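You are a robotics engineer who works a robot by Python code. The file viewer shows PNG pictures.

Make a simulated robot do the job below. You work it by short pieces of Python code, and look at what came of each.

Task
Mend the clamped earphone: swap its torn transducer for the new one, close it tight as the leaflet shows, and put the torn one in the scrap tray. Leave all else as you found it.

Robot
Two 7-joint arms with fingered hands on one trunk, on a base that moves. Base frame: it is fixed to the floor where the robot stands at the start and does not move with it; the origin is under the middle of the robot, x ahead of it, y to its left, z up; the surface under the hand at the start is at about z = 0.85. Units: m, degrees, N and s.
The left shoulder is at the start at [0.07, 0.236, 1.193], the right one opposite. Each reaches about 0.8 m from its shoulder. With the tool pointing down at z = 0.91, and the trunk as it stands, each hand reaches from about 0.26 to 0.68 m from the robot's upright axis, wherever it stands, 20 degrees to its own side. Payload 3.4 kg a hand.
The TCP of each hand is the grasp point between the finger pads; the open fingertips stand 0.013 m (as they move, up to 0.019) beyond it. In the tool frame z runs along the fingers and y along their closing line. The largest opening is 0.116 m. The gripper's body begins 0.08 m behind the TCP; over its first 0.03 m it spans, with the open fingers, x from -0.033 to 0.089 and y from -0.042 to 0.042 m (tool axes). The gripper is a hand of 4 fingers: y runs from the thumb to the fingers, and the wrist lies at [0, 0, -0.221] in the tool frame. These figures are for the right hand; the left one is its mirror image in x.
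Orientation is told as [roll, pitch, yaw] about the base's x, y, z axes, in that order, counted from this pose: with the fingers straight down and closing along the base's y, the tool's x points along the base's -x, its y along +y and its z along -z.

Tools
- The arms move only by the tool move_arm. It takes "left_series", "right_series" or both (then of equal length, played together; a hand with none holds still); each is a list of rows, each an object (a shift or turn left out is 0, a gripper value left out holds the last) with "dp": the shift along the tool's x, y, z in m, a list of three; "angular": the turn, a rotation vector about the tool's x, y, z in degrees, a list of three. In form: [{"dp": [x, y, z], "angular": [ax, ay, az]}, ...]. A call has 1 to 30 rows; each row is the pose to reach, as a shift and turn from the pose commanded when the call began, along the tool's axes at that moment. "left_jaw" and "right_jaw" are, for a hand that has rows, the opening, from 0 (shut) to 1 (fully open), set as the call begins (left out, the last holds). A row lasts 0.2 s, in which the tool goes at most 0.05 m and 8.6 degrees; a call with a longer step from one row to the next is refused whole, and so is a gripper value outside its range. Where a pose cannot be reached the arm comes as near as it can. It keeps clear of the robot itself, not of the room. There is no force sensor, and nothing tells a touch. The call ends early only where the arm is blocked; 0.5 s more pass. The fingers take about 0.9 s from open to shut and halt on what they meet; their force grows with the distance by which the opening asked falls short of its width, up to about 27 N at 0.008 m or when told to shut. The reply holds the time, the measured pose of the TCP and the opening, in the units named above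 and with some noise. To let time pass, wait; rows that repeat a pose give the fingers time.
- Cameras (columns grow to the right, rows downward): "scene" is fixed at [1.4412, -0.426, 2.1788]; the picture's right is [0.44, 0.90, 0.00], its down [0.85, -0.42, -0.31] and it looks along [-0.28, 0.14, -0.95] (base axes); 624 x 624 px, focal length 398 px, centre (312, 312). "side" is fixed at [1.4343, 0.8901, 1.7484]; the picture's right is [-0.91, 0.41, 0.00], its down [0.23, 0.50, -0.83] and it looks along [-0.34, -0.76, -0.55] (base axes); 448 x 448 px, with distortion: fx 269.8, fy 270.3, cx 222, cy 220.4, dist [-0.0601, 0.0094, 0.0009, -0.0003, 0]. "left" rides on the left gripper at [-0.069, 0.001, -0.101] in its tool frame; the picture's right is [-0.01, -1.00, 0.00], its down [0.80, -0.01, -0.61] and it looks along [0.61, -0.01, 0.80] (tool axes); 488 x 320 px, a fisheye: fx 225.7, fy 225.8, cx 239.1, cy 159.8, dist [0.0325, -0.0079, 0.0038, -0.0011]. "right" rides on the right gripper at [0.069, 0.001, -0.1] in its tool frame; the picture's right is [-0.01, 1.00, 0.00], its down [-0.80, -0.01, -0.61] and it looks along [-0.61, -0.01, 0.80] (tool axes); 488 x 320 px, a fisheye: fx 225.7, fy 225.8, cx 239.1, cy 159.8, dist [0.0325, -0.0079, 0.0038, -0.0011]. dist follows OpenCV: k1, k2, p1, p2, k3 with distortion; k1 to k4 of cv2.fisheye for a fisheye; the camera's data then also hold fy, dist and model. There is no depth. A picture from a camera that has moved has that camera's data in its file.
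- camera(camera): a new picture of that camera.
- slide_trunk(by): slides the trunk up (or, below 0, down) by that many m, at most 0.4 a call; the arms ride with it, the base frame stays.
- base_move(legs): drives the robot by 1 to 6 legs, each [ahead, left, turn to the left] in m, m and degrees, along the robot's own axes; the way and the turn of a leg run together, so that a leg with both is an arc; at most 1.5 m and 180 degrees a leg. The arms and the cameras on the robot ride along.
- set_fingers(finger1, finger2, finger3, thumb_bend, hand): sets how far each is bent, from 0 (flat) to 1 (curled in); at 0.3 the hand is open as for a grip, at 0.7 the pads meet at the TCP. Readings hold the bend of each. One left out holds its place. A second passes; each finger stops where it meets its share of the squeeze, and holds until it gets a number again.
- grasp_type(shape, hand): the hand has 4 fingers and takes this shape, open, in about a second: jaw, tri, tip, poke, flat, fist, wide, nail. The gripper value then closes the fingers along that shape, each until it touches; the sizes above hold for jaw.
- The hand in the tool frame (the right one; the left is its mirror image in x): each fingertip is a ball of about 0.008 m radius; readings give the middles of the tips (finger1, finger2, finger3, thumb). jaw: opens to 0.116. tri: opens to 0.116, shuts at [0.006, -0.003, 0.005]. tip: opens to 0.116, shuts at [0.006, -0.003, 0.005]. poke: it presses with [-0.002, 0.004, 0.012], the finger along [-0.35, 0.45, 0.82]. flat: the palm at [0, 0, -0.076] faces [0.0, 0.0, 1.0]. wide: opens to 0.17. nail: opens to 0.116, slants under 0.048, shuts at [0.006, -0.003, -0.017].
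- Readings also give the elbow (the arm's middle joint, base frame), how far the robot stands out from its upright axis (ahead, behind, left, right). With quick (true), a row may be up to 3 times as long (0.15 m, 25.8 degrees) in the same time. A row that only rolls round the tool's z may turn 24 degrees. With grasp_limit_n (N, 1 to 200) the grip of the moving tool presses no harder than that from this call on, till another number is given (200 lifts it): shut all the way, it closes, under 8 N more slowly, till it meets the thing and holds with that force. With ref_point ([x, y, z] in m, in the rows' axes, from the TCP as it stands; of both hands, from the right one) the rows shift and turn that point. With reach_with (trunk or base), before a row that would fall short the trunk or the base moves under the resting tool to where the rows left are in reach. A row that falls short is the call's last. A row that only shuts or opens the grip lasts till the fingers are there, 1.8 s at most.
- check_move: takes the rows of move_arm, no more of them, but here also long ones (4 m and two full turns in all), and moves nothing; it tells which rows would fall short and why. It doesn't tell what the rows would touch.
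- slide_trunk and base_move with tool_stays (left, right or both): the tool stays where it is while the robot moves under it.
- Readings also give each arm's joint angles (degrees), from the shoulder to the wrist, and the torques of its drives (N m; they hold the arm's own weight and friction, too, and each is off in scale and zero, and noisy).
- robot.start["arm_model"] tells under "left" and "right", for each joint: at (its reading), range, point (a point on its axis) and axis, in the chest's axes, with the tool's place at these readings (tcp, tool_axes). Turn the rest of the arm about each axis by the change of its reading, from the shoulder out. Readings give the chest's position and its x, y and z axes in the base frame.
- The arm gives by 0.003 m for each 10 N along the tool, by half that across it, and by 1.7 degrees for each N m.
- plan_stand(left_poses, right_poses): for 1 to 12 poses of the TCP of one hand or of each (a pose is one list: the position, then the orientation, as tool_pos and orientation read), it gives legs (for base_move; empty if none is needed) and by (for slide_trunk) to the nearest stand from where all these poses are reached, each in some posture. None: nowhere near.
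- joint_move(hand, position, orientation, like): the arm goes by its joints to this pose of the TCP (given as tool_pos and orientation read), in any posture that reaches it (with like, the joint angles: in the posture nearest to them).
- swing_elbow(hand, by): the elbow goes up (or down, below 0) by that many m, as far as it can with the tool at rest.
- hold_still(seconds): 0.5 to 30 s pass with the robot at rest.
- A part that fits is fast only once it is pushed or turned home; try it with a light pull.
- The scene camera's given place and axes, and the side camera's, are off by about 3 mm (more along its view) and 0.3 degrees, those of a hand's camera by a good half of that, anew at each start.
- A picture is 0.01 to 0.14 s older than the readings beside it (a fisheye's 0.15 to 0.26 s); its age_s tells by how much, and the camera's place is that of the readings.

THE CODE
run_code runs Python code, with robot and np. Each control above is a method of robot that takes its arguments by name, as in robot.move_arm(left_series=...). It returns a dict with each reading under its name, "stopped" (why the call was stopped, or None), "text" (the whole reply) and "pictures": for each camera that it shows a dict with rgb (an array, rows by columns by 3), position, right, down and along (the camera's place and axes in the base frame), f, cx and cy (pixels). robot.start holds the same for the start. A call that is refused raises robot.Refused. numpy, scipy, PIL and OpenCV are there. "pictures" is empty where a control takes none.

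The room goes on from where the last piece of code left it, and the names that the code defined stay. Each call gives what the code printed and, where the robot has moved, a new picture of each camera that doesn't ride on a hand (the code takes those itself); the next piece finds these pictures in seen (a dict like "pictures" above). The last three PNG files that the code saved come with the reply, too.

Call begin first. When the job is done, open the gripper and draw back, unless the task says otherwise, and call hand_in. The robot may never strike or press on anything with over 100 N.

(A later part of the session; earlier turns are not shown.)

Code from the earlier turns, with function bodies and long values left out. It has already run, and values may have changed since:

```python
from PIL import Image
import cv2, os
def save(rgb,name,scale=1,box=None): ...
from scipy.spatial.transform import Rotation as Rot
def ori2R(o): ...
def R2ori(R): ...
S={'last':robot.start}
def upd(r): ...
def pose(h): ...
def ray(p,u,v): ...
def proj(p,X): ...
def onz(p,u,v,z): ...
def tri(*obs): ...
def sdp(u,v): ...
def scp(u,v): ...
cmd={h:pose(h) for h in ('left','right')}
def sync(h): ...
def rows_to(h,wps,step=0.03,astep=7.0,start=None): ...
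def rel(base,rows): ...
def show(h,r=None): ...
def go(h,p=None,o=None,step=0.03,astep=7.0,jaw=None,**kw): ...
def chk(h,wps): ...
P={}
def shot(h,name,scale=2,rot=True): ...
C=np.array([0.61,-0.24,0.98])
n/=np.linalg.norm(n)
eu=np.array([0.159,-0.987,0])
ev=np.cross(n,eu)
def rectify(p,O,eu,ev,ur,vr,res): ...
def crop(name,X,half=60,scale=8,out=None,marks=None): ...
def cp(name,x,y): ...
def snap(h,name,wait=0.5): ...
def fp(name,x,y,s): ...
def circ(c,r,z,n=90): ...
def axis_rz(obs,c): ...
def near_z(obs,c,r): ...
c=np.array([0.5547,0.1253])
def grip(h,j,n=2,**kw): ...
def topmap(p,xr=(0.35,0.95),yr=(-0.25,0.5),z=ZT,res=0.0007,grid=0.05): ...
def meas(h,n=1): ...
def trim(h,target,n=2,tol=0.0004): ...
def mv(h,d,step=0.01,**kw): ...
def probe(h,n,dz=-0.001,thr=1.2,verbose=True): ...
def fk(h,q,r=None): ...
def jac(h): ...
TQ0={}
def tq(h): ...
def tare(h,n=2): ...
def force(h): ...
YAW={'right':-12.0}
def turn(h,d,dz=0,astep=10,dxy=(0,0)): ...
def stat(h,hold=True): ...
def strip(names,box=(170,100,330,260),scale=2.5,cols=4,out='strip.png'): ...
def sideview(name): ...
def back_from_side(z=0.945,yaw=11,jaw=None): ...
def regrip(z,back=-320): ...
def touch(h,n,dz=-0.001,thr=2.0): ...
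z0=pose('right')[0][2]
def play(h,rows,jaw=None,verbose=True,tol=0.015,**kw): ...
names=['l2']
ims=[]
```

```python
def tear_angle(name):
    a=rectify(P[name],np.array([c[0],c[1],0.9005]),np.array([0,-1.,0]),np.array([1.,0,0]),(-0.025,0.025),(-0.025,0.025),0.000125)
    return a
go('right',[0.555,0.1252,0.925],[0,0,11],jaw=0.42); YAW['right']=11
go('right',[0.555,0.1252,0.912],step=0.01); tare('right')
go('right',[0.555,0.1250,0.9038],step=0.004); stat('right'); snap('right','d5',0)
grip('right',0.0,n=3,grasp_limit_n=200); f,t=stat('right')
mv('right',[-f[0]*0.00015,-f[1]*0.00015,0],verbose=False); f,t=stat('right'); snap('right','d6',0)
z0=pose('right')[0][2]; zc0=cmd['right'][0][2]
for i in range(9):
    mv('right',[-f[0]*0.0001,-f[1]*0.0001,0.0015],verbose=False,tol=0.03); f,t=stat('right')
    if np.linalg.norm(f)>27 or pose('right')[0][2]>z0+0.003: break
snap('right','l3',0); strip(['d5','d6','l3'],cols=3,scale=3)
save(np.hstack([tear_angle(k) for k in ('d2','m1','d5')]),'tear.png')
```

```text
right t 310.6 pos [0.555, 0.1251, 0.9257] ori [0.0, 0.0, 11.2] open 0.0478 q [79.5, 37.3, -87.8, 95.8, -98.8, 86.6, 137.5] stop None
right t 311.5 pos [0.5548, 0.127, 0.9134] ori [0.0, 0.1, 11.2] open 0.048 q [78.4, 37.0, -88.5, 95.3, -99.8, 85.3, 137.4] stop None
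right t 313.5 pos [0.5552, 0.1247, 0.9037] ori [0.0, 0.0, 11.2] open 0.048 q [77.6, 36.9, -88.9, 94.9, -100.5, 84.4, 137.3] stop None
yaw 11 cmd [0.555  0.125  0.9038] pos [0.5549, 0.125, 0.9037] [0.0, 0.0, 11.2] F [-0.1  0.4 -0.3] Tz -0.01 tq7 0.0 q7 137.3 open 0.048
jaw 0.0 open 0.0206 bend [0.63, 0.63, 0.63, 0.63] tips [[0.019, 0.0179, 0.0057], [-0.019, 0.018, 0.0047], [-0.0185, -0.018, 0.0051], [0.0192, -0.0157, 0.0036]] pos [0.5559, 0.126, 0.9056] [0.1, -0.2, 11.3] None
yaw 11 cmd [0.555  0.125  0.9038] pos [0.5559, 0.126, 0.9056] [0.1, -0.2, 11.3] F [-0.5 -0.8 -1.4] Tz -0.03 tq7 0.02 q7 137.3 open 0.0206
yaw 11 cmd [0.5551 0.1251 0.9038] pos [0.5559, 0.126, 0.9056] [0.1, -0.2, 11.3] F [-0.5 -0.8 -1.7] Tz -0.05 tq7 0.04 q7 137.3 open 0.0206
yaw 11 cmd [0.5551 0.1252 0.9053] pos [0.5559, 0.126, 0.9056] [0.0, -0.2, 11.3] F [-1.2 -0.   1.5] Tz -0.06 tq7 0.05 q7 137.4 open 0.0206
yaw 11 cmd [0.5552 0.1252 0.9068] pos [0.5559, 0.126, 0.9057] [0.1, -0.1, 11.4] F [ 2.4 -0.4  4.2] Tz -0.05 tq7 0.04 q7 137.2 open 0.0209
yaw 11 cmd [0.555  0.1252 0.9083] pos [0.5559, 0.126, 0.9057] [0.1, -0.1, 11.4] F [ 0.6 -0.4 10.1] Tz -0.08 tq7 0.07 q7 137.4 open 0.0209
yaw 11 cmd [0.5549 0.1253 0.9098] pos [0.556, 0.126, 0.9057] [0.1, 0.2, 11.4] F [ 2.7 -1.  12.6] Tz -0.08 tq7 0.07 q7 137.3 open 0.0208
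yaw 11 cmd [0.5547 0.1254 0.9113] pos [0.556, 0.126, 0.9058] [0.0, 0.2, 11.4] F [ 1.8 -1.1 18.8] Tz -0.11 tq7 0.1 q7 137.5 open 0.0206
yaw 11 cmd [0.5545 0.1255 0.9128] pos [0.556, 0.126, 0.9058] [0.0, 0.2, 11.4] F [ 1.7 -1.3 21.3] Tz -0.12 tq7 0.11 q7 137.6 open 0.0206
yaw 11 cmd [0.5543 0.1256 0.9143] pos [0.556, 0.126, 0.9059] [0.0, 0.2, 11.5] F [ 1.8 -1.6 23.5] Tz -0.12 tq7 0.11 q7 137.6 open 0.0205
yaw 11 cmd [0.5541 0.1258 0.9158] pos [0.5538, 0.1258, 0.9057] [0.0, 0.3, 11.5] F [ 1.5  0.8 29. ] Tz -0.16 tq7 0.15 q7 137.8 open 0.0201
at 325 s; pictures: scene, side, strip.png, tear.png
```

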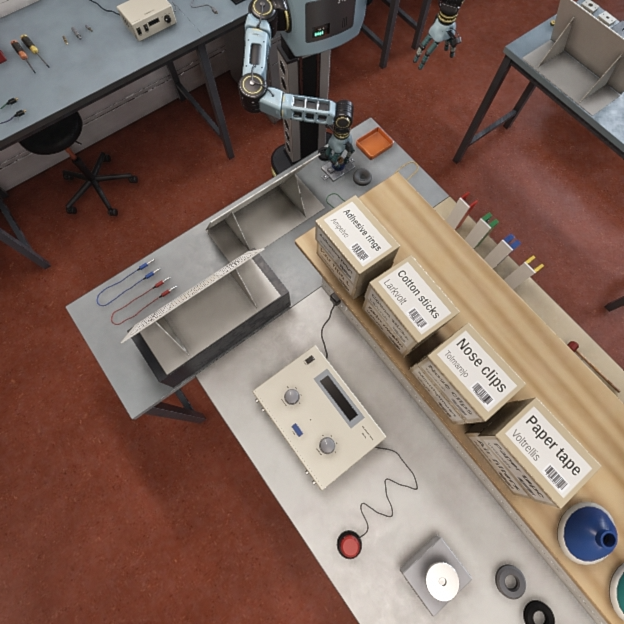

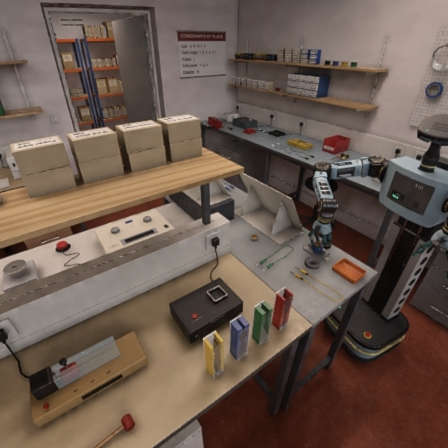

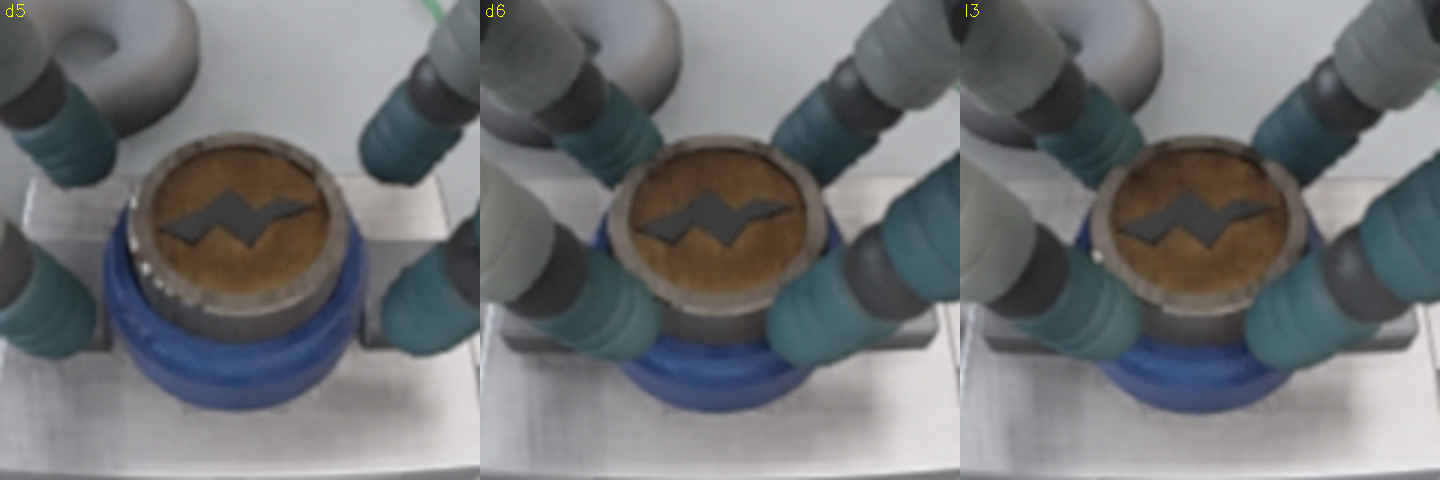

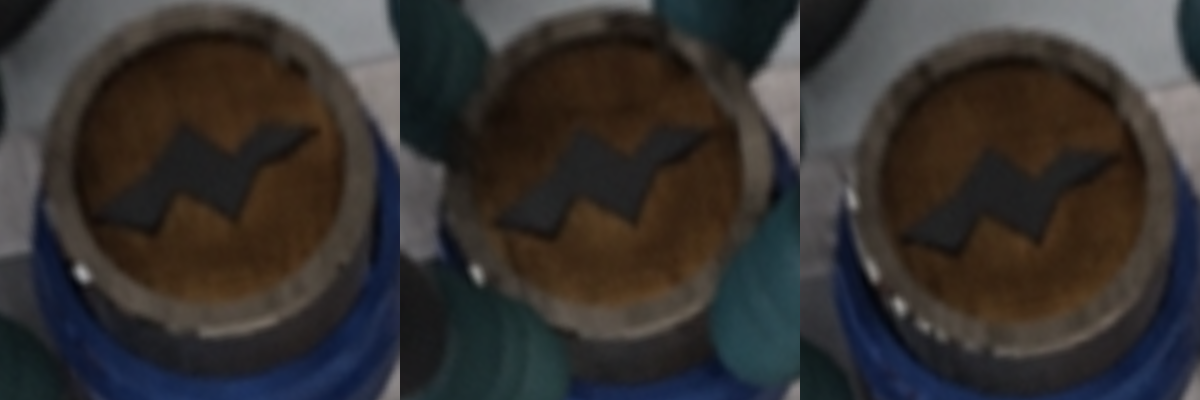

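```python
def wrench(h):
    J=jac(h); d=tq(h)-TQ0[h]; w=1/np.array([.25,.25,.2,.2,.04,.04,.02])
    x=np.linalg.lstsq(J.T*w[:,None],d*w,rcond=None)[0]; return x.round(2),(J.T@x-d).round(2)
print(tq('right')-TQ0['right']); print(wrench('right')); print(jac('right'))
for i in range(4):
    mv('right',[0,0,-0.0027],verbose=False,tol=0.03); stat('right'); print('   ',wrench('right')[0],S['last']['right_fingertips'])
```

```text
[12.365 -0.725  9.9    1.21  -0.185 -0.31   0.16 ]
(array([ 1.45,  0.81, 29.03, -0.01, -0.02, -0.16]), array([-0.03, -0.  ,  0.03,  0.  , -0.  ,  0.  , -0.  ]))
[[ 0.3041  0.1007  0.2004 -0.2352 -0.1895 -0.1133  0.    ]
 [-0.0002 -0.4646  0.167   0.226   0.1128 -0.1903  0.    ]
 [ 0.409  -0.0225  0.3264  0.0526  0.0001  0.0002 -0.    ]
 [ 0.0011 -0.2145  0.7807  0.2021  0.5094 -0.8593 -0.0009]
 [-1.      0.0009 -0.6008 -0.0177  0.8558  0.5115 -0.0004]
 [-0.0012 -0.9768 -0.172   0.9792 -0.0896  0.0005 -1.    ]]
yaw 11 cmd [0.5541 0.1258 0.9131] pos [0.5538, 0.1258, 0.9057] [0.0, 0.2, 11.5] F [ 3.1  0.2 22.8] Tz -0.15 tq7 0.14 q7 137.5 open 0.0201
    [ 4.37  1.22 22.65 -0.31  0.3  -0.15] [[0.019, 0.0179, 0.0057], [-0.019, 0.018, 0.0047], [-0.0185, -0.018, 0.0051], [0.0209, -0.0157, 0.0025]]
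yaw 11 cmd [0.5541 0.1258 0.9104] pos [0.5538, 0.1258, 0.9056] [0.0, 0.2, 11.5] F [ 3.3  0.7 15.6] Tz -0.26 tq7 0.25 q7 137.4 open 0.0202
    [ 2.97  0.55 15.68  0.02 -0.09 -0.26] [[0.019, 0.0179, 0.0057], [-0.019, 0.018, 0.0047], [-0.0185, -0.018, 0.0051], [0.0209, -0.0157, 0.0025]]
yaw 11 cmd [0.5541 0.1258 0.9077] pos [0.5538, 0.1258, 0.9056] [0.0, 0.2, 11.5] F [3.7 1.8 8.8] Tz -0.27 tq7 0.26 q7 137.3 open 0.0202
    [ 4.43  2.41  8.74 -0.19  0.17 -0.27] [[0.019, 0.0179, 0.0057], [-0.019, 0.018, 0.0047], [-0.0185, -0.018, 0.0051], [0.0209, -0.0157, 0.0025]]
yaw 11 cmd [0.5541 0.1258 0.905 ] pos [0.5538, 0.1258, 0.9056] [0.0, 0.2, 11.5] F [6.7 2.2 1.8] Tz -0.26 tq7 0.25 q7 136.9 open 0.0202
    [ 7.76  3.11  1.58 -0.27  0.26 -0.26] [[0.019, 0.0179, 0.0057], [-0.019, 0.018, 0.0047], [-0.0185, -0.018, 0.0051], [0.0209, -0.0157, 0.0025]]
at 329 s; pictures: scene, side
```

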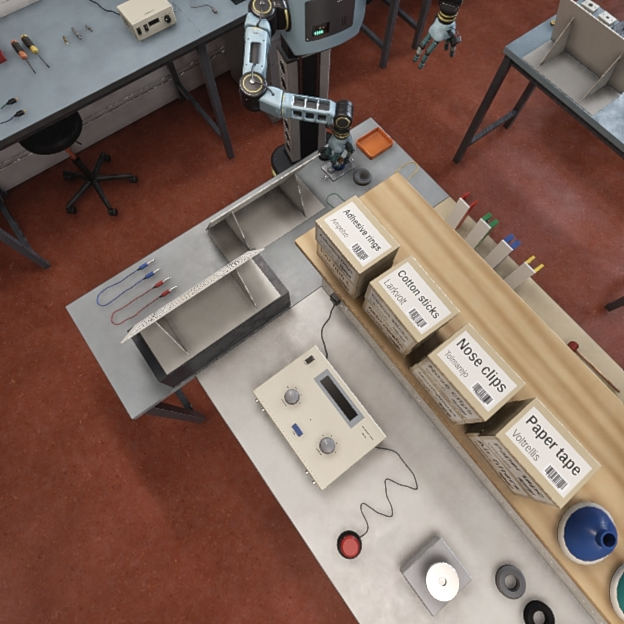

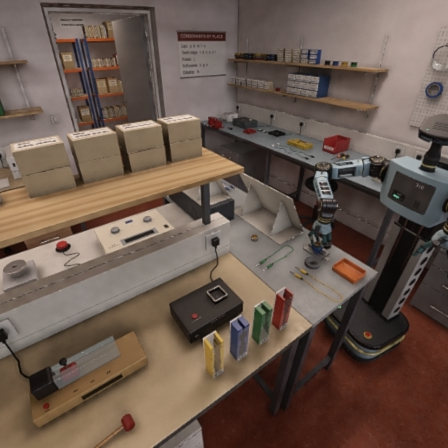

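```python
mv('right',[-0.0008,-0.0003,-0.0005],verbose=False)
grip('right',0.6,n=2)
go('right',[0.555,0.125,0.95],step=0.015)
go('right',[0.47,0.08,1.03],[0,-10,9])
Rl=ori2R([0,-25,9]); off=Rl@np.array([0.069,0,-0.1])
# panel centres on the leaflet plane
for nm,(u,v) in dict(p1=(-0.135,0.075),p2=(-0.003,0.045)).items():
    X=C+u*eu+v*ev
    cam=X+0.145*n+0.01*ev; t=cam-off; print(t,(t-C)@n)
    chk('right',[(t,Rl)])
```

```text
jaw 0.6 open 0.0721 bend [0.45, 0.46, 0.46, 0.45] tips [[0.0186, 0.0444, 0.0046], [-0.0191, 0.0432, 0.0056], [-0.0193, -0.044, 0.0048], [0.0189, -0.0431, 0.0056]] pos [0.5535, 0.1269, 0.9023] [0.0, 0.1, 11.0] None
right t 332.1 pos [0.557, 0.1237, 0.9491] ori [0.0, 0.1, 11.0] open 0.0719 q [81.3, 37.6, -85.8, 96.4, -97.0, 89.6, 137.7] stop None
right t 333.8 pos [0.4729, 0.0804, 1.0283] ori [-0.1, -9.9, 9.1] open 0.0716 q [86.2, 59.9, -78.5, 129.9, -95.0, 92.6, 150.2] stop None
[ 0.61   -0.1036  1.0646] 0.023473197609924848
every row is in reach
right fingertips at the last pose, as now bent (base frame): [[0.589, -0.063, 1.052], [0.623, -0.058, 1.068], [0.636, -0.143, 1.068], [0.602, -0.148, 1.052]]
[ 0.6162 -0.2363  1.0386] 0.023507648421392344
every row is in reach
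right fingertips at the last pose, as now bent (base frame): [[0.595, -0.196, 1.025], [0.629, -0.19, 1.042], [0.642, -0.275, 1.042], [0.608, -0.281, 1.025]]
at 334 s; pictures: scene, side
```

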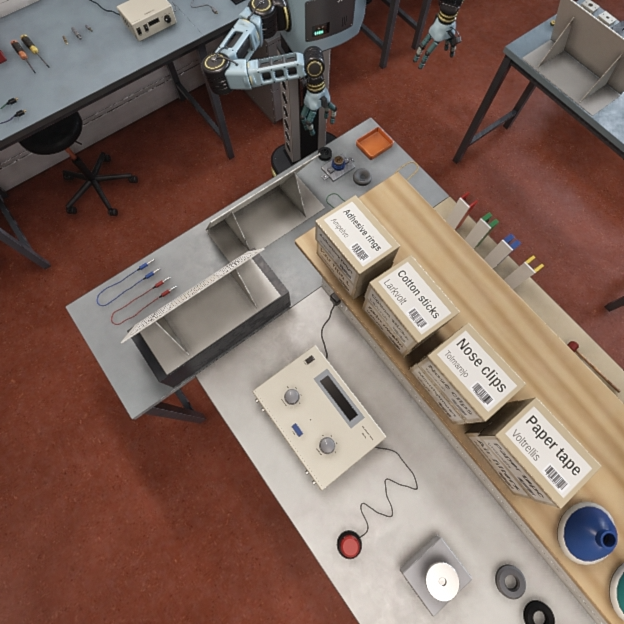

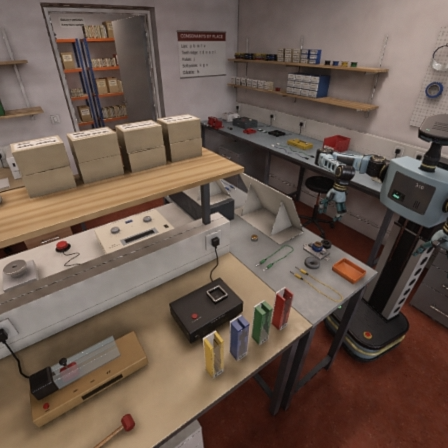

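```python
go('right',[0.47,-0.05,1.08],[0,-20,9],jaw=1.0)
ims=[]
for nm,(u,v) in dict(p1=(-0.135,0.075),p2=(-0.003,0.045)).items():
    X=C+u*eu+v*ev
    cam=X+0.168*n+0.01*ev; t=cam-off
    go('right',t,Rl,step=0.02)
    acc=[]
    for k in range(3):
        snap('right',nm,0.5 if k==0 else 0); acc.append(rectify(P[nm],X,eu,ev,(-0.065,0.065),(-0.06,0.06),0.00018).astype(float))
    ims.append(np.mean(acc,0).astype(np.uint8))
save(np.hstack(ims),'leafz.png')
go('right',[0.50,-0.10,1.08],[0,-20,9])
```

```text
right t 335.5 pos [0.4708, -0.0516, 1.0801] ori [0.0, -20.0, 9.0] open 0.1156 q [87.1, 90.9, -70.1, 134.1, -89.5, 85.6, 124.7] stop None
right t 338.0 pos [0.5913, -0.1077, 1.0748] ori [0.0, -25.0, 9.2] open 0.1156 q [82.9, 78.1, -70.5, 106.8, -96.1, 78.8, 109.5] stop None
right t 340.5 pos [0.5957, -0.2385, 1.0491] ori [0.1, -25.0, 9.2] open 0.1156 q [77.9, 83.4, -69.6, 87.7, -89.4, 73.3, 84.6] stop None
right t 342.8 pos [0.5007, -0.0988, 1.0797] ori [0.2, -20.2, 8.8] open 0.1156 q [79.2, 91.4, -64.2, 123.8, -89.5, 83.8, 114.2] stop None
at 343 s; pictures: scene, side, leafz.png
```

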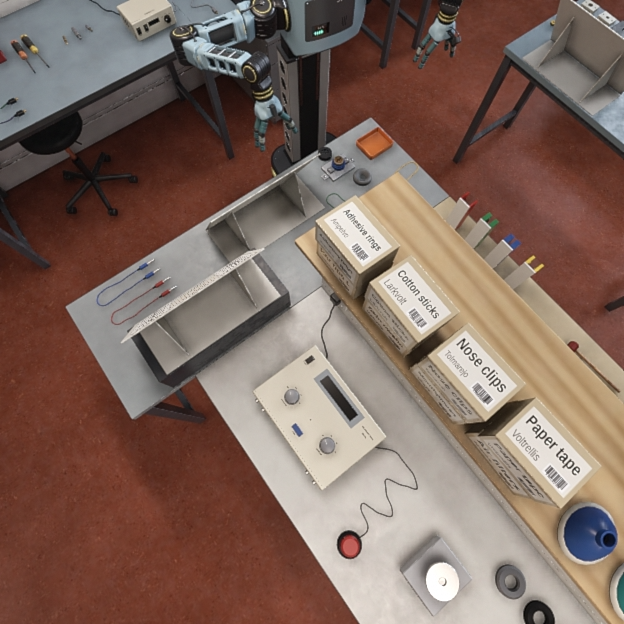

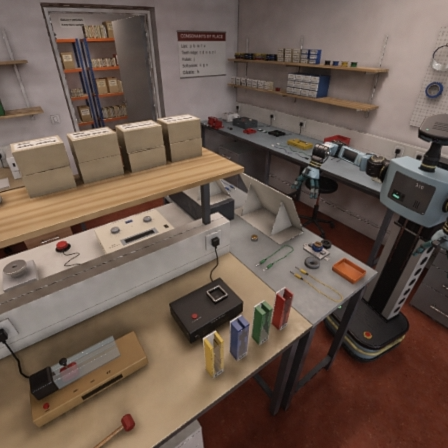

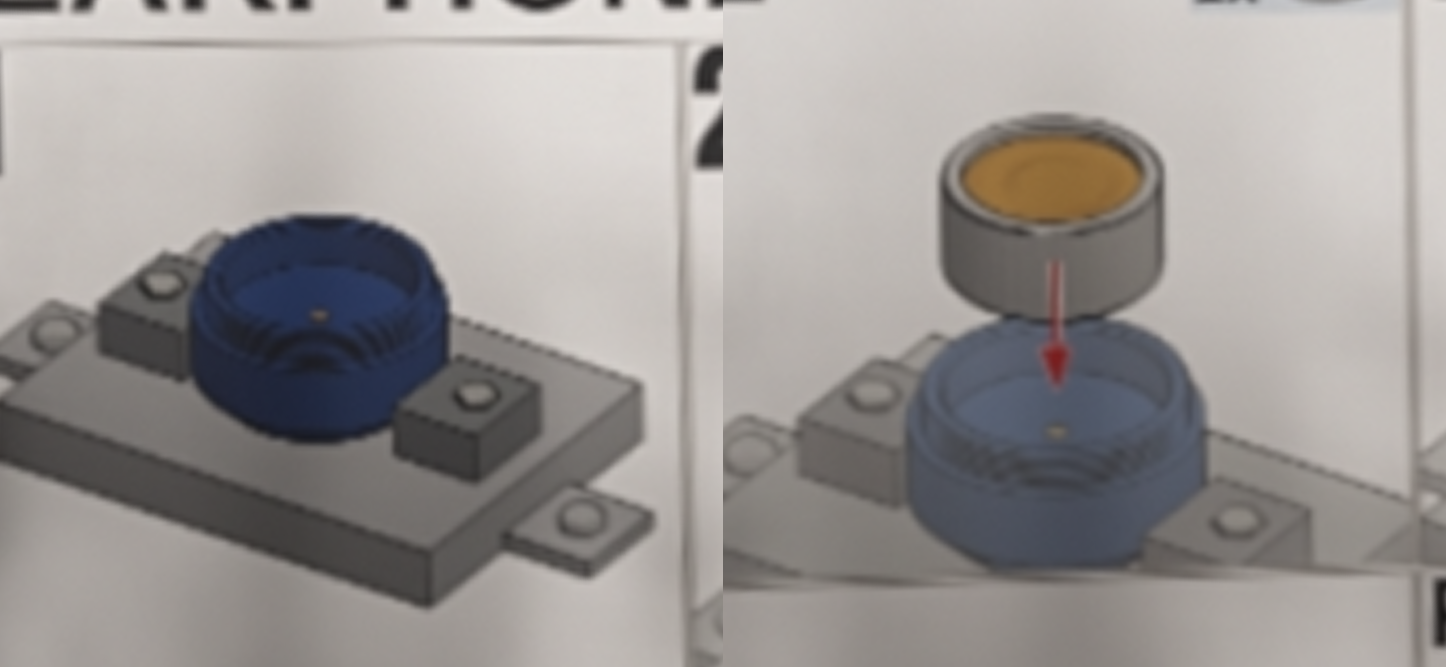

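```python
go('right',[0.47,0.06,1.04],[0,-10,9])
go('right',[0.555,0.125,0.96],[0,0,11],jaw=0.42); YAW['right']=11
go('right',[0.555,0.1252,0.912],step=0.01); tare('right')
go('right',[0.555,0.1250,0.9038],step=0.004); stat('right'); snap('right','d7',0)
grip('right',0.0,n=3,grasp_limit_n=200); f,t=stat('right')
mv('right',[-f[0]*0.00015,-f[1]*0.00015,0.002],verbose=False); f,t=stat('right'); snap('right','d8',0)
names=['d7','d8']
for i in range(8):
    turn('right',1.5,dxy=-f[:2]*0.0001); f,t=stat('right'); snap('right','m%d'%i,0); names.append('m%d'%i)
    if abs(t)>0.65: break
print(S['last']['right_fingertips'])
strip(names,box=(195,125,305,235),cols=4,scale=3)
```

```text
right t 344.7 pos [0.4696, 0.0616, 1.0376] ori [-0.2, -10.1, 9.1] open 0.1156 q [79.9, 62.7, -70.3, 130.5, -95.4, 95.8, 147.1] stop None
right t 346.3 pos [0.555, 0.1265, 0.9596] ori [0.1, 0.1, 10.9] open 0.039 q [76.3, 36.9, -78.1, 97.0, -100.4, 94.7, 137.7] stop None
right t 348.0 pos [0.5532, 0.1266, 0.9135] ori [0.1, 0.0, 10.9] open 0.0471 q [71.9, 36.6, -80.7, 95.5, -104.6, 89.6, 137.0] stop None
right t 350.7 pos [0.5536, 0.1265, 0.9038] ori [0.1, 0.0, 10.9] open 0.0471 q [71.2, 36.5, -81.1, 95.0, -105.2, 88.6, 136.7] stop None
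yaw 11 cmd [0.555  0.125  0.9038] pos [0.5536, 0.1263, 0.904] [0.1, 0.0, 10.9] F [-0.1  0.1 -0.2] Tz -0.01 tq7 0.0 q7 136.7 open 0.0471
jaw 0.0 open 0.0186 bend [0.63, 0.62, 0.63, 0.64] tips [[0.0183, 0.0184, 0.0056], [-0.0183, 0.0187, 0.0052], [-0.0188, -0.0174, 0.0047], [0.0199, -0.0148, 0.0039]] pos [0.554, 0.1244, 0.9043] [0.1, -0.1, 11.0] None
yaw 11 cmd [0.555  0.125  0.9038] pos [0.554, 0.1245, 0.9043] [0.1, -0.1, 11.1] F [-1.5  0.7 -1.7] Tz -0.07 tq7 0.06 q7 136.6 open 0.0186
yaw 11 cmd [0.5552 0.1249 0.9058] pos [0.554, 0.1245, 0.9043] [0.1, -0.1, 11.1] F [-1.6  0.3  1.2] Tz -0.07 tq7 0.05 q7 136.7 open 0.0186
yaw 12 cmd [0.5554 0.1249 0.9058] pos [0.5544, 0.1247, 0.9044] [0.1, -0.1, 12.2] F [ 1.3 -1.3  4.4] Tz 0.17 tq7 -0.18 q7 135.3 open 0.0183
yaw 14 cmd [0.5553 0.125  0.9058] pos [0.555, 0.126, 0.9042] [0.2, -0.1, 13.5] F [ 2.1 -1.6  2.1] Tz 0.3 tq7 -0.31 q7 134.0 open 0.018
yaw 16 cmd [0.555  0.1252 0.9058] pos [0.5553, 0.1265, 0.9042] [0.1, 0.1, 14.6] F [-1.7 -1.1  1.7] Tz 0.44 tq7 -0.45 q7 132.9 open 0.018
yaw 17 cmd [0.5552 0.1253 0.9058] pos [0.5557, 0.1264, 0.9043] [0.1, 0.0, 16.1] F [ 1.  -1.9  1.7] Tz 0.59 tq7 -0.6 q7 131.2 open 0.0178
yaw 18 cmd [0.5551 0.1255 0.9058] pos [0.556, 0.1267, 0.9042] [0.1, 0.1, 17.3] F [-2.1 -3.   2.3] Tz 0.76 tq7 -0.77 q7 130.1 open 0.0171
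[[0.0183, 0.0184, 0.0056], [-0.0184, 0.0169, 0.0045], [-0.0187, -0.0166, 0.0048], [0.0229, -0.0136, 0.0021]]
at 360 s; pictures: scene, side, strip.png
```

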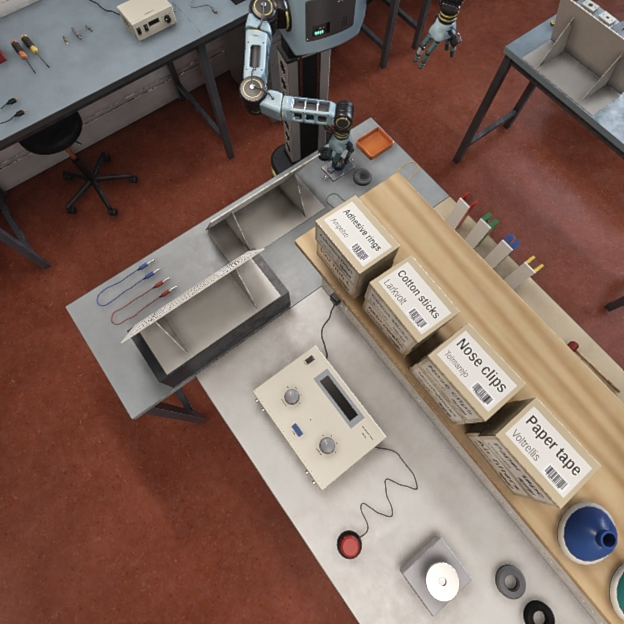

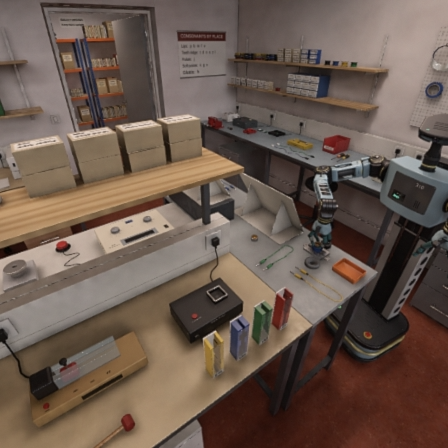

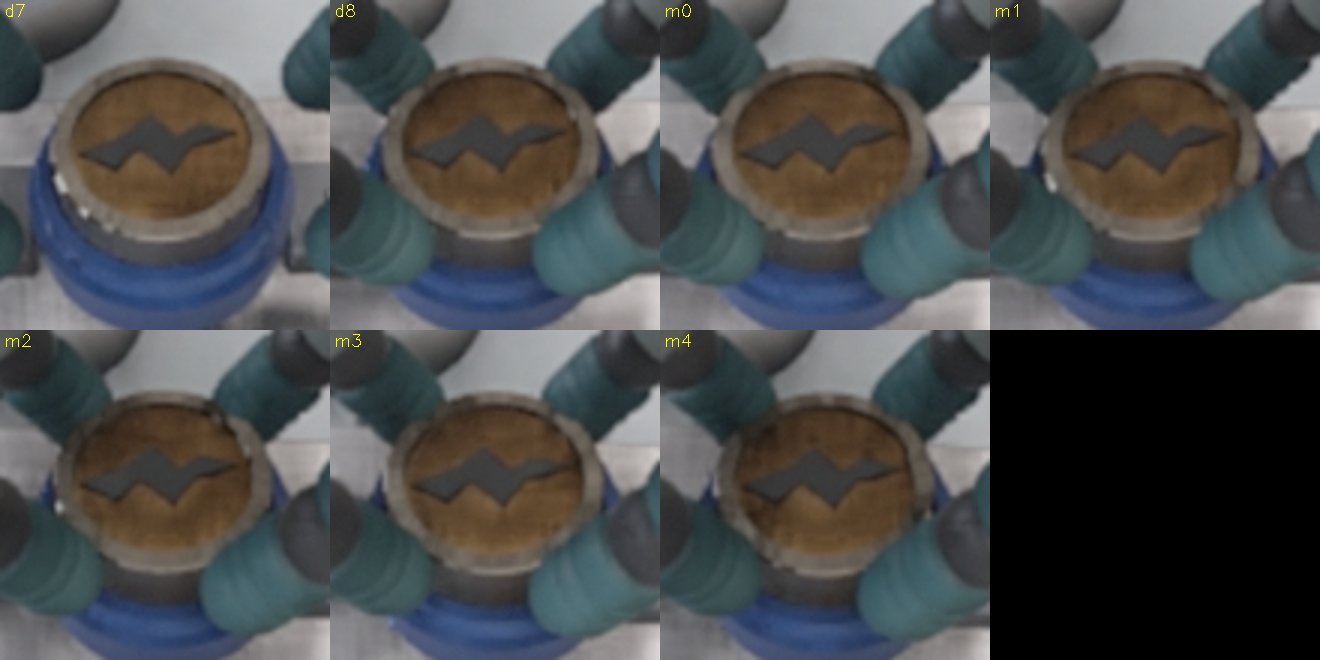

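```python
grip('right',0.42,n=3)
go('right',[0.555,0.125,0.905],[0,0,11]); YAW['right']=11
snap('right','d9'); show('right')
def tear_dir(name):
    a=tear_angle(name).astype(float); 
    sat=(a[...,0]-a[...,2])/(a.sum(-1)+1)
    m=(sat<0.06).astype(np.uint8)
    yy,xx=np.mgrid[:m.shape[0],:m.shape[1]]
    nl,lab=cv2.connectedComponents(m)
    best=None
    for k in range(1,nl):
        mm=lab==k
        if 2000<mm.sum()<20000 and np.hypot(xx[mm].mean()-200,yy[mm].mean()-190)<45: best=mm
    if best is None: return None
    x=xx[best]-xx[best].mean(); y=yy[best]-yy[best].mean()
    return round(float(np.degrees(0.5*np.arctan2(2*(x*y).mean(),(x*x-y*y).mean()))),2),int(best.sum())
for k in ('d0','d2','d3','d4','l2','a0','a2','d5','d6','l3','d7','d8','m0','m1','m2','m3','m4','d9'): print(k,tear_dir(k))
save(np.hstack([tear_angle(k) for k in ('d7','m4','d9')]),'tear.png')
```

```text
jaw 0.42 open 0.0496 bend [0.53, 0.53, 0.53, 0.53] tips [[0.0189, 0.0336, 0.004], [-0.0189, 0.0328, 0.005], [-0.0184, -0.0331, 0.0042], [0.0198, -0.0333, 0.0039]] pos [0.5553, 0.126, 0.9052] [0.0, 0.1, 18.6] None
right t 362.1 pos [0.5555, 0.1246, 0.9041] ori [0.0, 0.2, 11.2] open 0.0497 q [72.6, 36.5, -82.6, 94.6, -104.0, 88.1, 136.3] stop None
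right t 362.6 pos [0.5558, 0.1244, 0.9043] ori [0.0, 0.3, 11.1] open 0.0497 q [72.6, 36.5, -82.6, 94.5, -104.0, 88.1, 136.4] stop None
d0 (-21.01, 5784)
d2 (-21.82, 6823)
d3 (-20.79, 6845)
d4 (-21.02, 6672)
l2 (-21.81, 6923)
a0 (-20.8, 6088)
a2 (-18.84, 5375)
d5 (-20.99, 6553)
d6 (-20.62, 6926)
l3 (-21.0, 6896)
d7 (-19.94, 6445)
d8 (-19.96, 6744)
m0 (-21.3, 6622)
m1 (-21.69, 6608)
m2 (-22.95, 7034)
m3 (-24.04, 6915)
m4 (-25.34, 6860)
d9 (-24.52, 6927)
at 363 s; pictures: scene, side, tear.png
```

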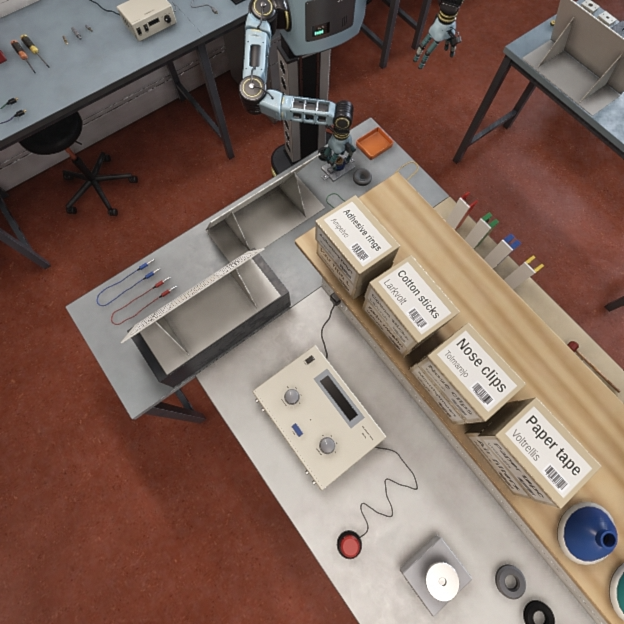

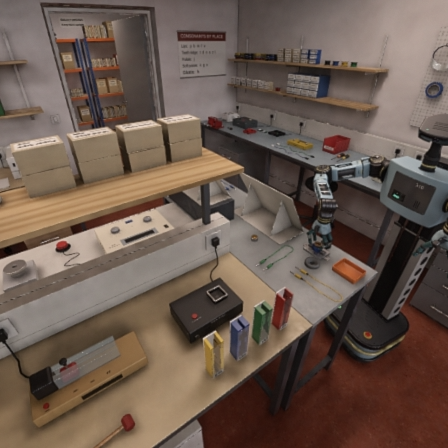

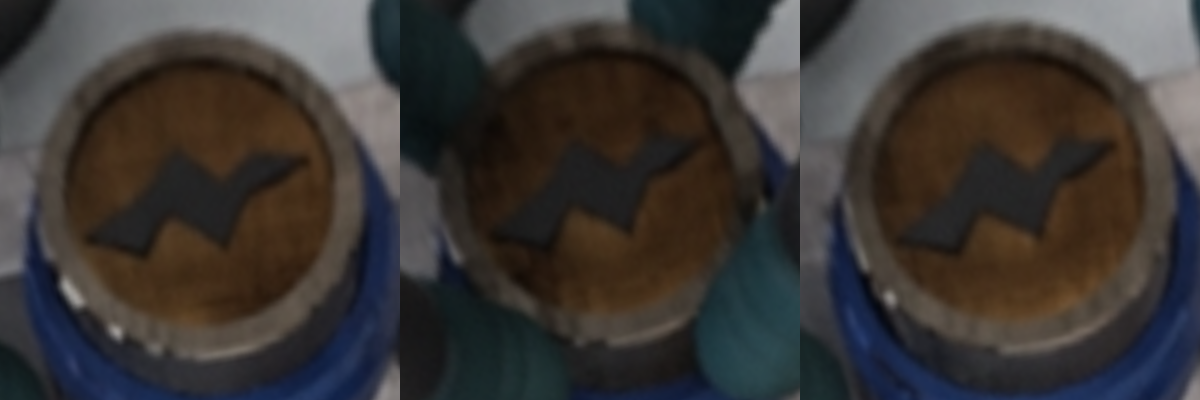

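```python
go('right',[0.555,0.125,0.9073],[0,0,11]); tare('right'); show('right')
grip('right',0.0,n=3,grasp_limit_n=6); f,t=stat('right'); snap('right','n0',0)
names=['d9','n0']
for i in range(4):
    turn('right',-2); f,t=stat('right'); snap('right','m%d'%i,0); names.append('m%d'%i); print(tear_dir('m%d'%i),S['last']['right_fingertips'])
    if abs(t)>0.3: break
strip(names,box=(195,125,305,235),cols=3,scale=3.5)
```

```text
right t 363.2 pos [0.5553, 0.1252, 0.9067] ori [0.0, 0.3, 11.1] open 0.0497 q [72.8, 36.5, -82.5, 94.7, -103.9, 88.4, 136.6] stop None
right t 364.2 pos [0.5555, 0.1251, 0.9069] ori [0.0, 0.3, 11.1] open 0.0497 q [72.8, 36.5, -82.5, 94.7, -103.9, 88.4, 136.5] stop None
jaw 0.0 open 0.0194 bend [0.63, 0.63, 0.63, 0.64] tips [[0.0193, 0.018, 0.0032], [-0.0192, 0.0185, 0.0051], [-0.0193, -0.018, 0.0046], [0.0192, -0.0165, 0.0045]] pos [0.5555, 0.1254, 0.907] [0.0, 0.2, 11.1] None
yaw 11 cmd [0.555  0.125  0.9073] pos [0.5555, 0.1254, 0.907] [0.0, 0.2, 11.1] F [ 0.1 -0.8 -0.3] Tz -0.01 tq7 -0.01 q7 136.5 open 0.0194
yaw 9 cmd [0.555  0.125  0.9073] pos [0.5552, 0.1263, 0.9078] [0.0, 0.3, 9.0] F [-0.7 -0.7 -0.6] Tz 0.0 tq7 -0.02 q7 138.5 open 0.0193
(-18.82, 6843) [[0.0193, 0.018, 0.0032], [-0.0192, 0.0175, 0.005], [-0.0193, -0.018, 0.0046], [0.0192, -0.0165, 0.0045]]
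yaw 7 cmd [0.555  0.125  0.9073] pos [0.5553, 0.1264, 0.9078] [-0.2, -0.1, 7.0] F [ 1.7 -1.  -1.1] Tz -0.02 tq7 0.0 q7 140.7 open 0.0193
(-16.68, 6909) [[0.0193, 0.018, 0.0032], [-0.0196, 0.0182, 0.005], [-0.0193, -0.018, 0.0046], [0.0192, -0.0165, 0.0045]]
yaw 5 cmd [0.555  0.125  0.9073] pos [0.555, 0.1266, 0.9078] [-0.2, -0.1, 4.9] F [-0.  -0.4 -1.2] Tz -0.01 tq7 0.0 q7 142.8 open 0.0193
(-14.34, 6649) [[0.0193, 0.018, 0.0032], [-0.019, 0.0166, 0.0055], [-0.0193, -0.018, 0.0046], [0.0192, -0.0165, 0.0045]]
yaw 3 cmd [0.555  0.125  0.9073] pos [0.5554, 0.1265, 0.9076] [-0.2, 0.1, 3.0] F [ 0.5 -0.4 -0.8] Tz -0.03 tq7 0.01 q7 144.6 open 0.02
(-12.95, 6554) [[0.0193, 0.018, 0.0032], [-0.0195, 0.0171, 0.0046], [-0.0193, -0.018, 0.0046], [0.0189, -0.0176, 0.0035]]
at 371 s; pictures: scene, side, strip.png
```

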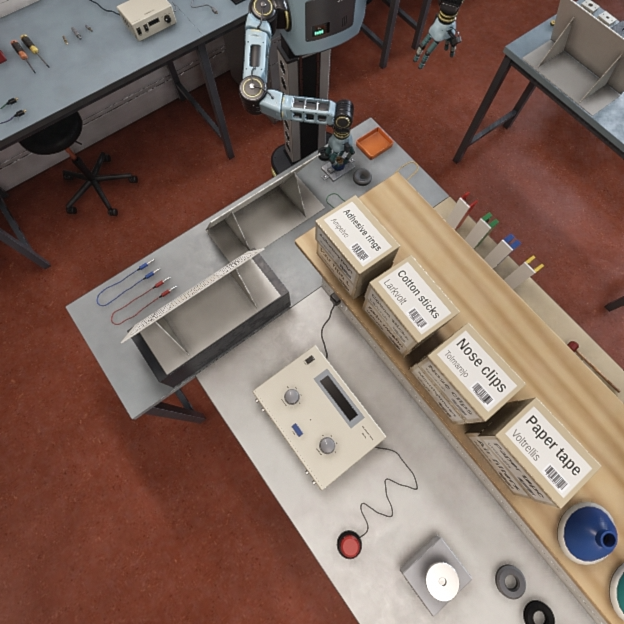

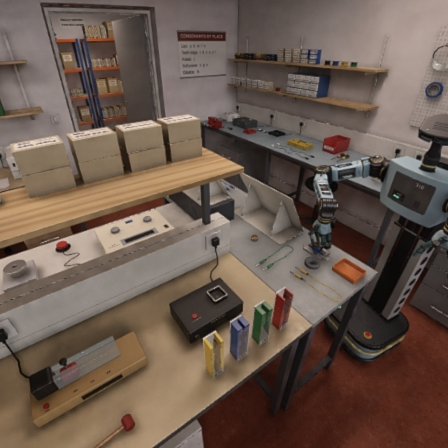

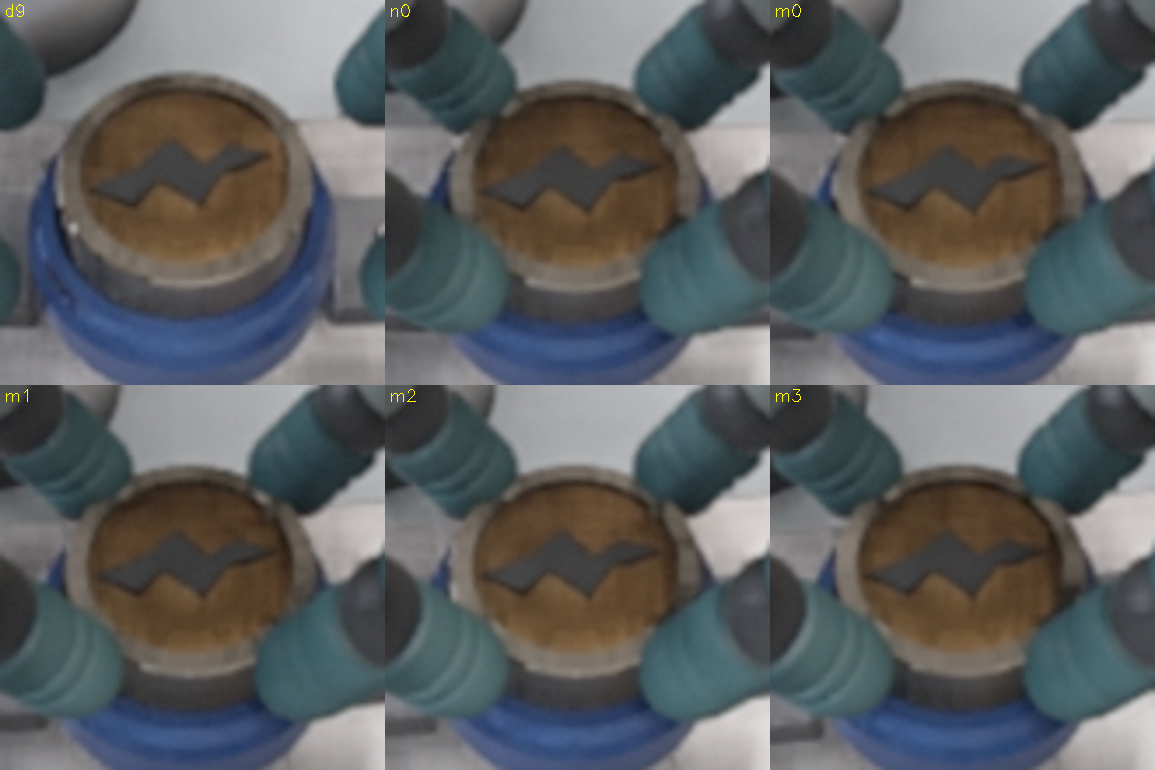

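```python
turn('right',8); stat('right'); snap('right','n1',0)
REF=[]; names=['n1']
for i,dz in enumerate([0.002,0.003,0.003,0.003,0.004,0.005,0.006]):
    mv('right',[0,0,dz],step=0.002,verbose=False); f,t=stat('right'); snap('right','l%d'%i,0); names.append('l%d'%i); REF.append((cmd['right'][0].copy(),pose('right')[0]))
    if np.linalg.norm(f)>6: break
strip(names,box=(185,115,315,255),cols=4,scale=2.7)
```

```text
yaw 11 cmd [0.555  0.125  0.9073] pos [0.555, 0.1257, 0.9076] [-0.3, 0.1, 10.9] F [ 1.2 -1.1 -0.5] Tz 0.01 tq7 -0.02 q7 136.7 open 0.0195
yaw 11 cmd [0.555  0.125  0.9093] pos [0.555, 0.1259, 0.9095] [-0.3, 0.1, 10.9] F [ 0.2 -0.2  0.9] Tz -0.0 tq7 -0.01 q7 136.9 open 0.0188
yaw 11 cmd [0.555  0.125  0.9123] pos [0.5563, 0.1266, 0.9114] [-0.3, 0.1, 10.9] F [ 0.3 -0.6  1. ] Tz -0.01 tq7 0.0 q7 136.9 open 0.0191
yaw 11 cmd [0.555  0.125  0.9153] pos [0.5568, 0.126, 0.914] [-0.2, 0.1, 10.9] F [ 1.2 -1.   1.4] Tz -0.01 tq7 -0.01 q7 136.9 open 0.0186
yaw 11 cmd [0.555  0.125  0.9183] pos [0.5554, 0.1259, 0.9182] [-0.3, 0.1, 10.9] F [ 0.1 -0.   0.8] Tz 0.0 tq7 -0.02 q7 137.1 open 0.0188
yaw 11 cmd [0.555  0.125  0.9223] pos [0.5555, 0.1261, 0.9226] [-0.3, 0.1, 10.9] F [ 0.1 -0.2  0.5] Tz 0.0 tq7 -0.02 q7 137.2 open 0.0187
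yaw 11 cmd [0.555  0.125  0.9273] pos [0.5552, 0.1251, 0.9267] [-0.3, 0.1, 10.9] F [ 0.2 -0.   0.7] Tz 0.0 tq7 -0.02 q7 137.3 open 0.0194
yaw 11 cmd [0.555  0.125  0.9333] pos [0.5554, 0.125, 0.9324] [-0.3, 0.1, 10.9] F [ 0.2 -0.2  0.7] Tz 0.0 tq7 -0.02 q7 137.4 open 0.0189
at 384 s; pictures: scene, side, strip.png
```

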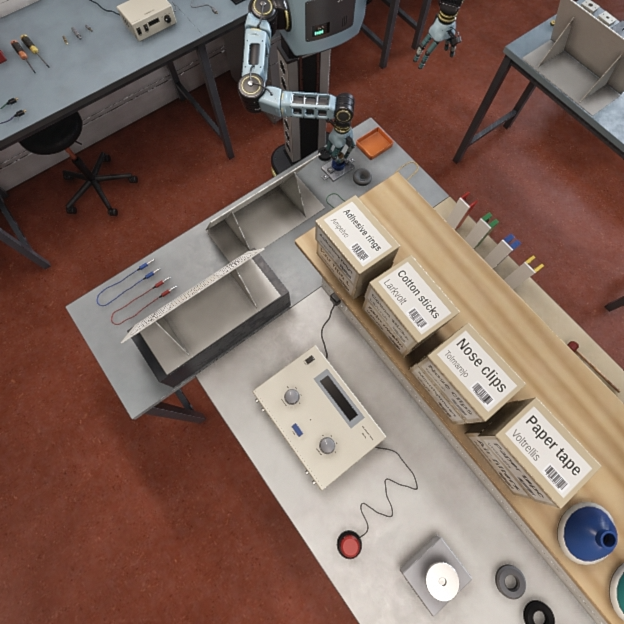

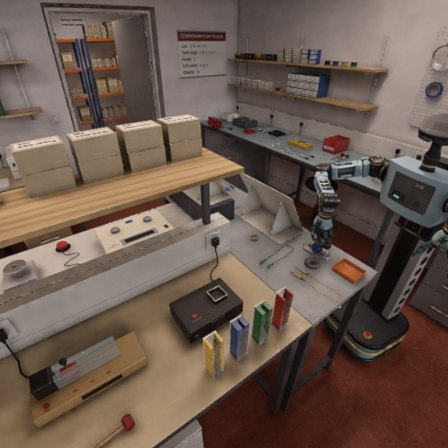

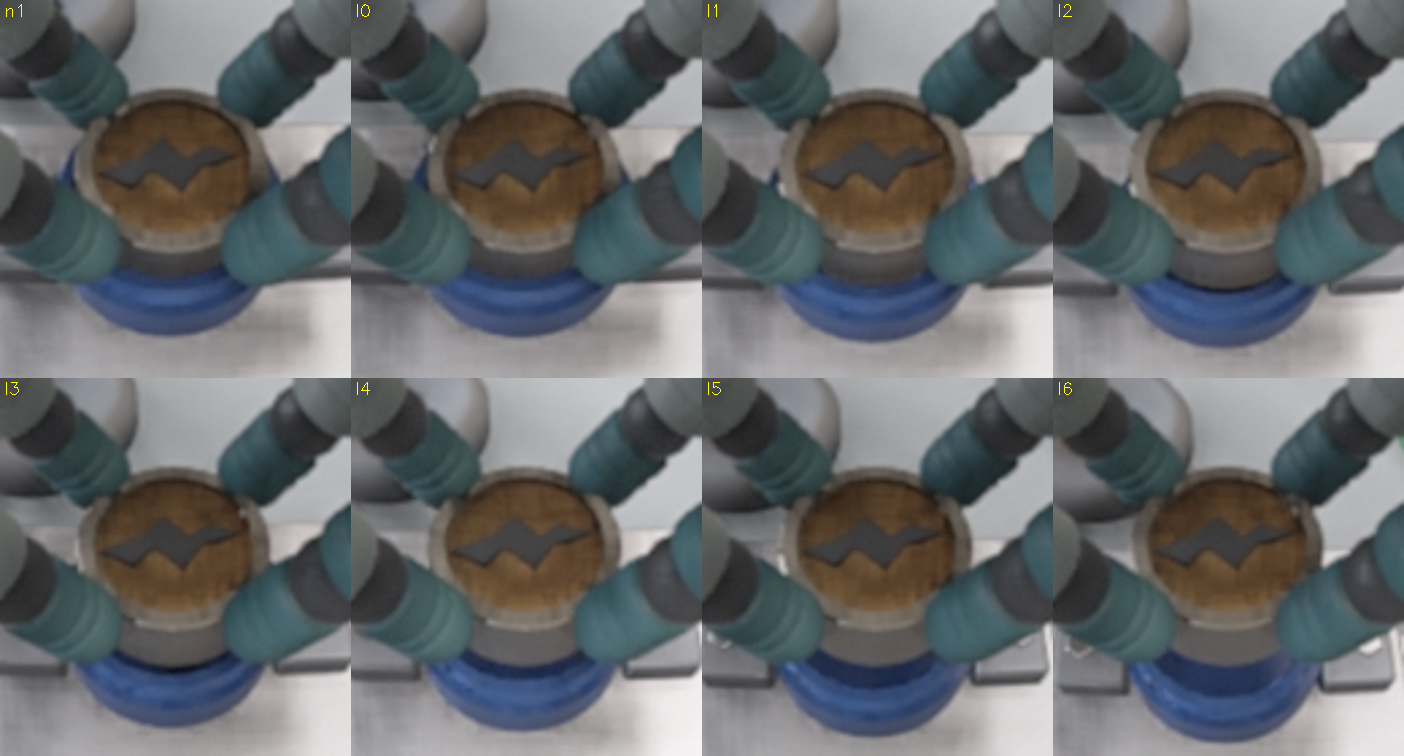

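```python
cs=[onz(*scp(*xy),0.876) for xy in [(752,108),(812,172),(726,228),(665,170)]]; print(np.array(cs),np.mean(cs,0))
cs=[onz(*fp('e1',*xy,2.5),0.876) for xy in [(198,466),(368,466),(352,650),(152,618)]]; print(np.array(cs),np.mean(cs,0))
T=np.mean(cs,0)
go('right',[0.555,0.125,0.95],step=0.006)
go('right',[T[0],T[1],0.95],step=0.015)
snap('right','tr0')
go('right',[T[0],T[1],0.89],step=0.01)
snap('right','tr1')
save(np.vstack([P[k]['rgb'][::-1,::-1] for k in ('tr0','tr1')]),'g.png',1.8)
```

```text
[[0.4613 0.3468 0.876 ]
 [0.5573 0.3623 0.876 ]
 [0.579  0.2526 0.876 ]
 [0.4907 0.2312 0.876 ]] [0.5221 0.2982 0.876 ]
[[0.5559 0.3776 0.876 ]
 [0.5793 0.2608 0.876 ]
 [0.4848 0.2331 0.876 ]
 [0.4621 0.3588 0.876 ]] [0.5206 0.3076 0.876 ]
right t 385.4 pos [0.5554, 0.1262, 0.95] ori [-0.3, 0.0, 10.9] open 0.0191 q [76.3, 36.9, -79.7, 96.6, -100.9, 93.3, 137.5] stop None
right t 388.7 pos [0.5211, 0.3083, 0.9504] ori [-0.1, 0.0, 10.9] open 0.0192 q [77.3, 6.2, -82.2, 82.0, -103.7, 94.3, 153.5] stop None
right t 391.1 pos [0.5216, 0.309, 0.8904] ori [0.0, 0.0, 10.9] open 0.0202 q [72.3, 5.5, -86.4, 78.5, -107.9, 88.1, 151.9] stop None
at 392 s; pictures: scene, side, g.png
```

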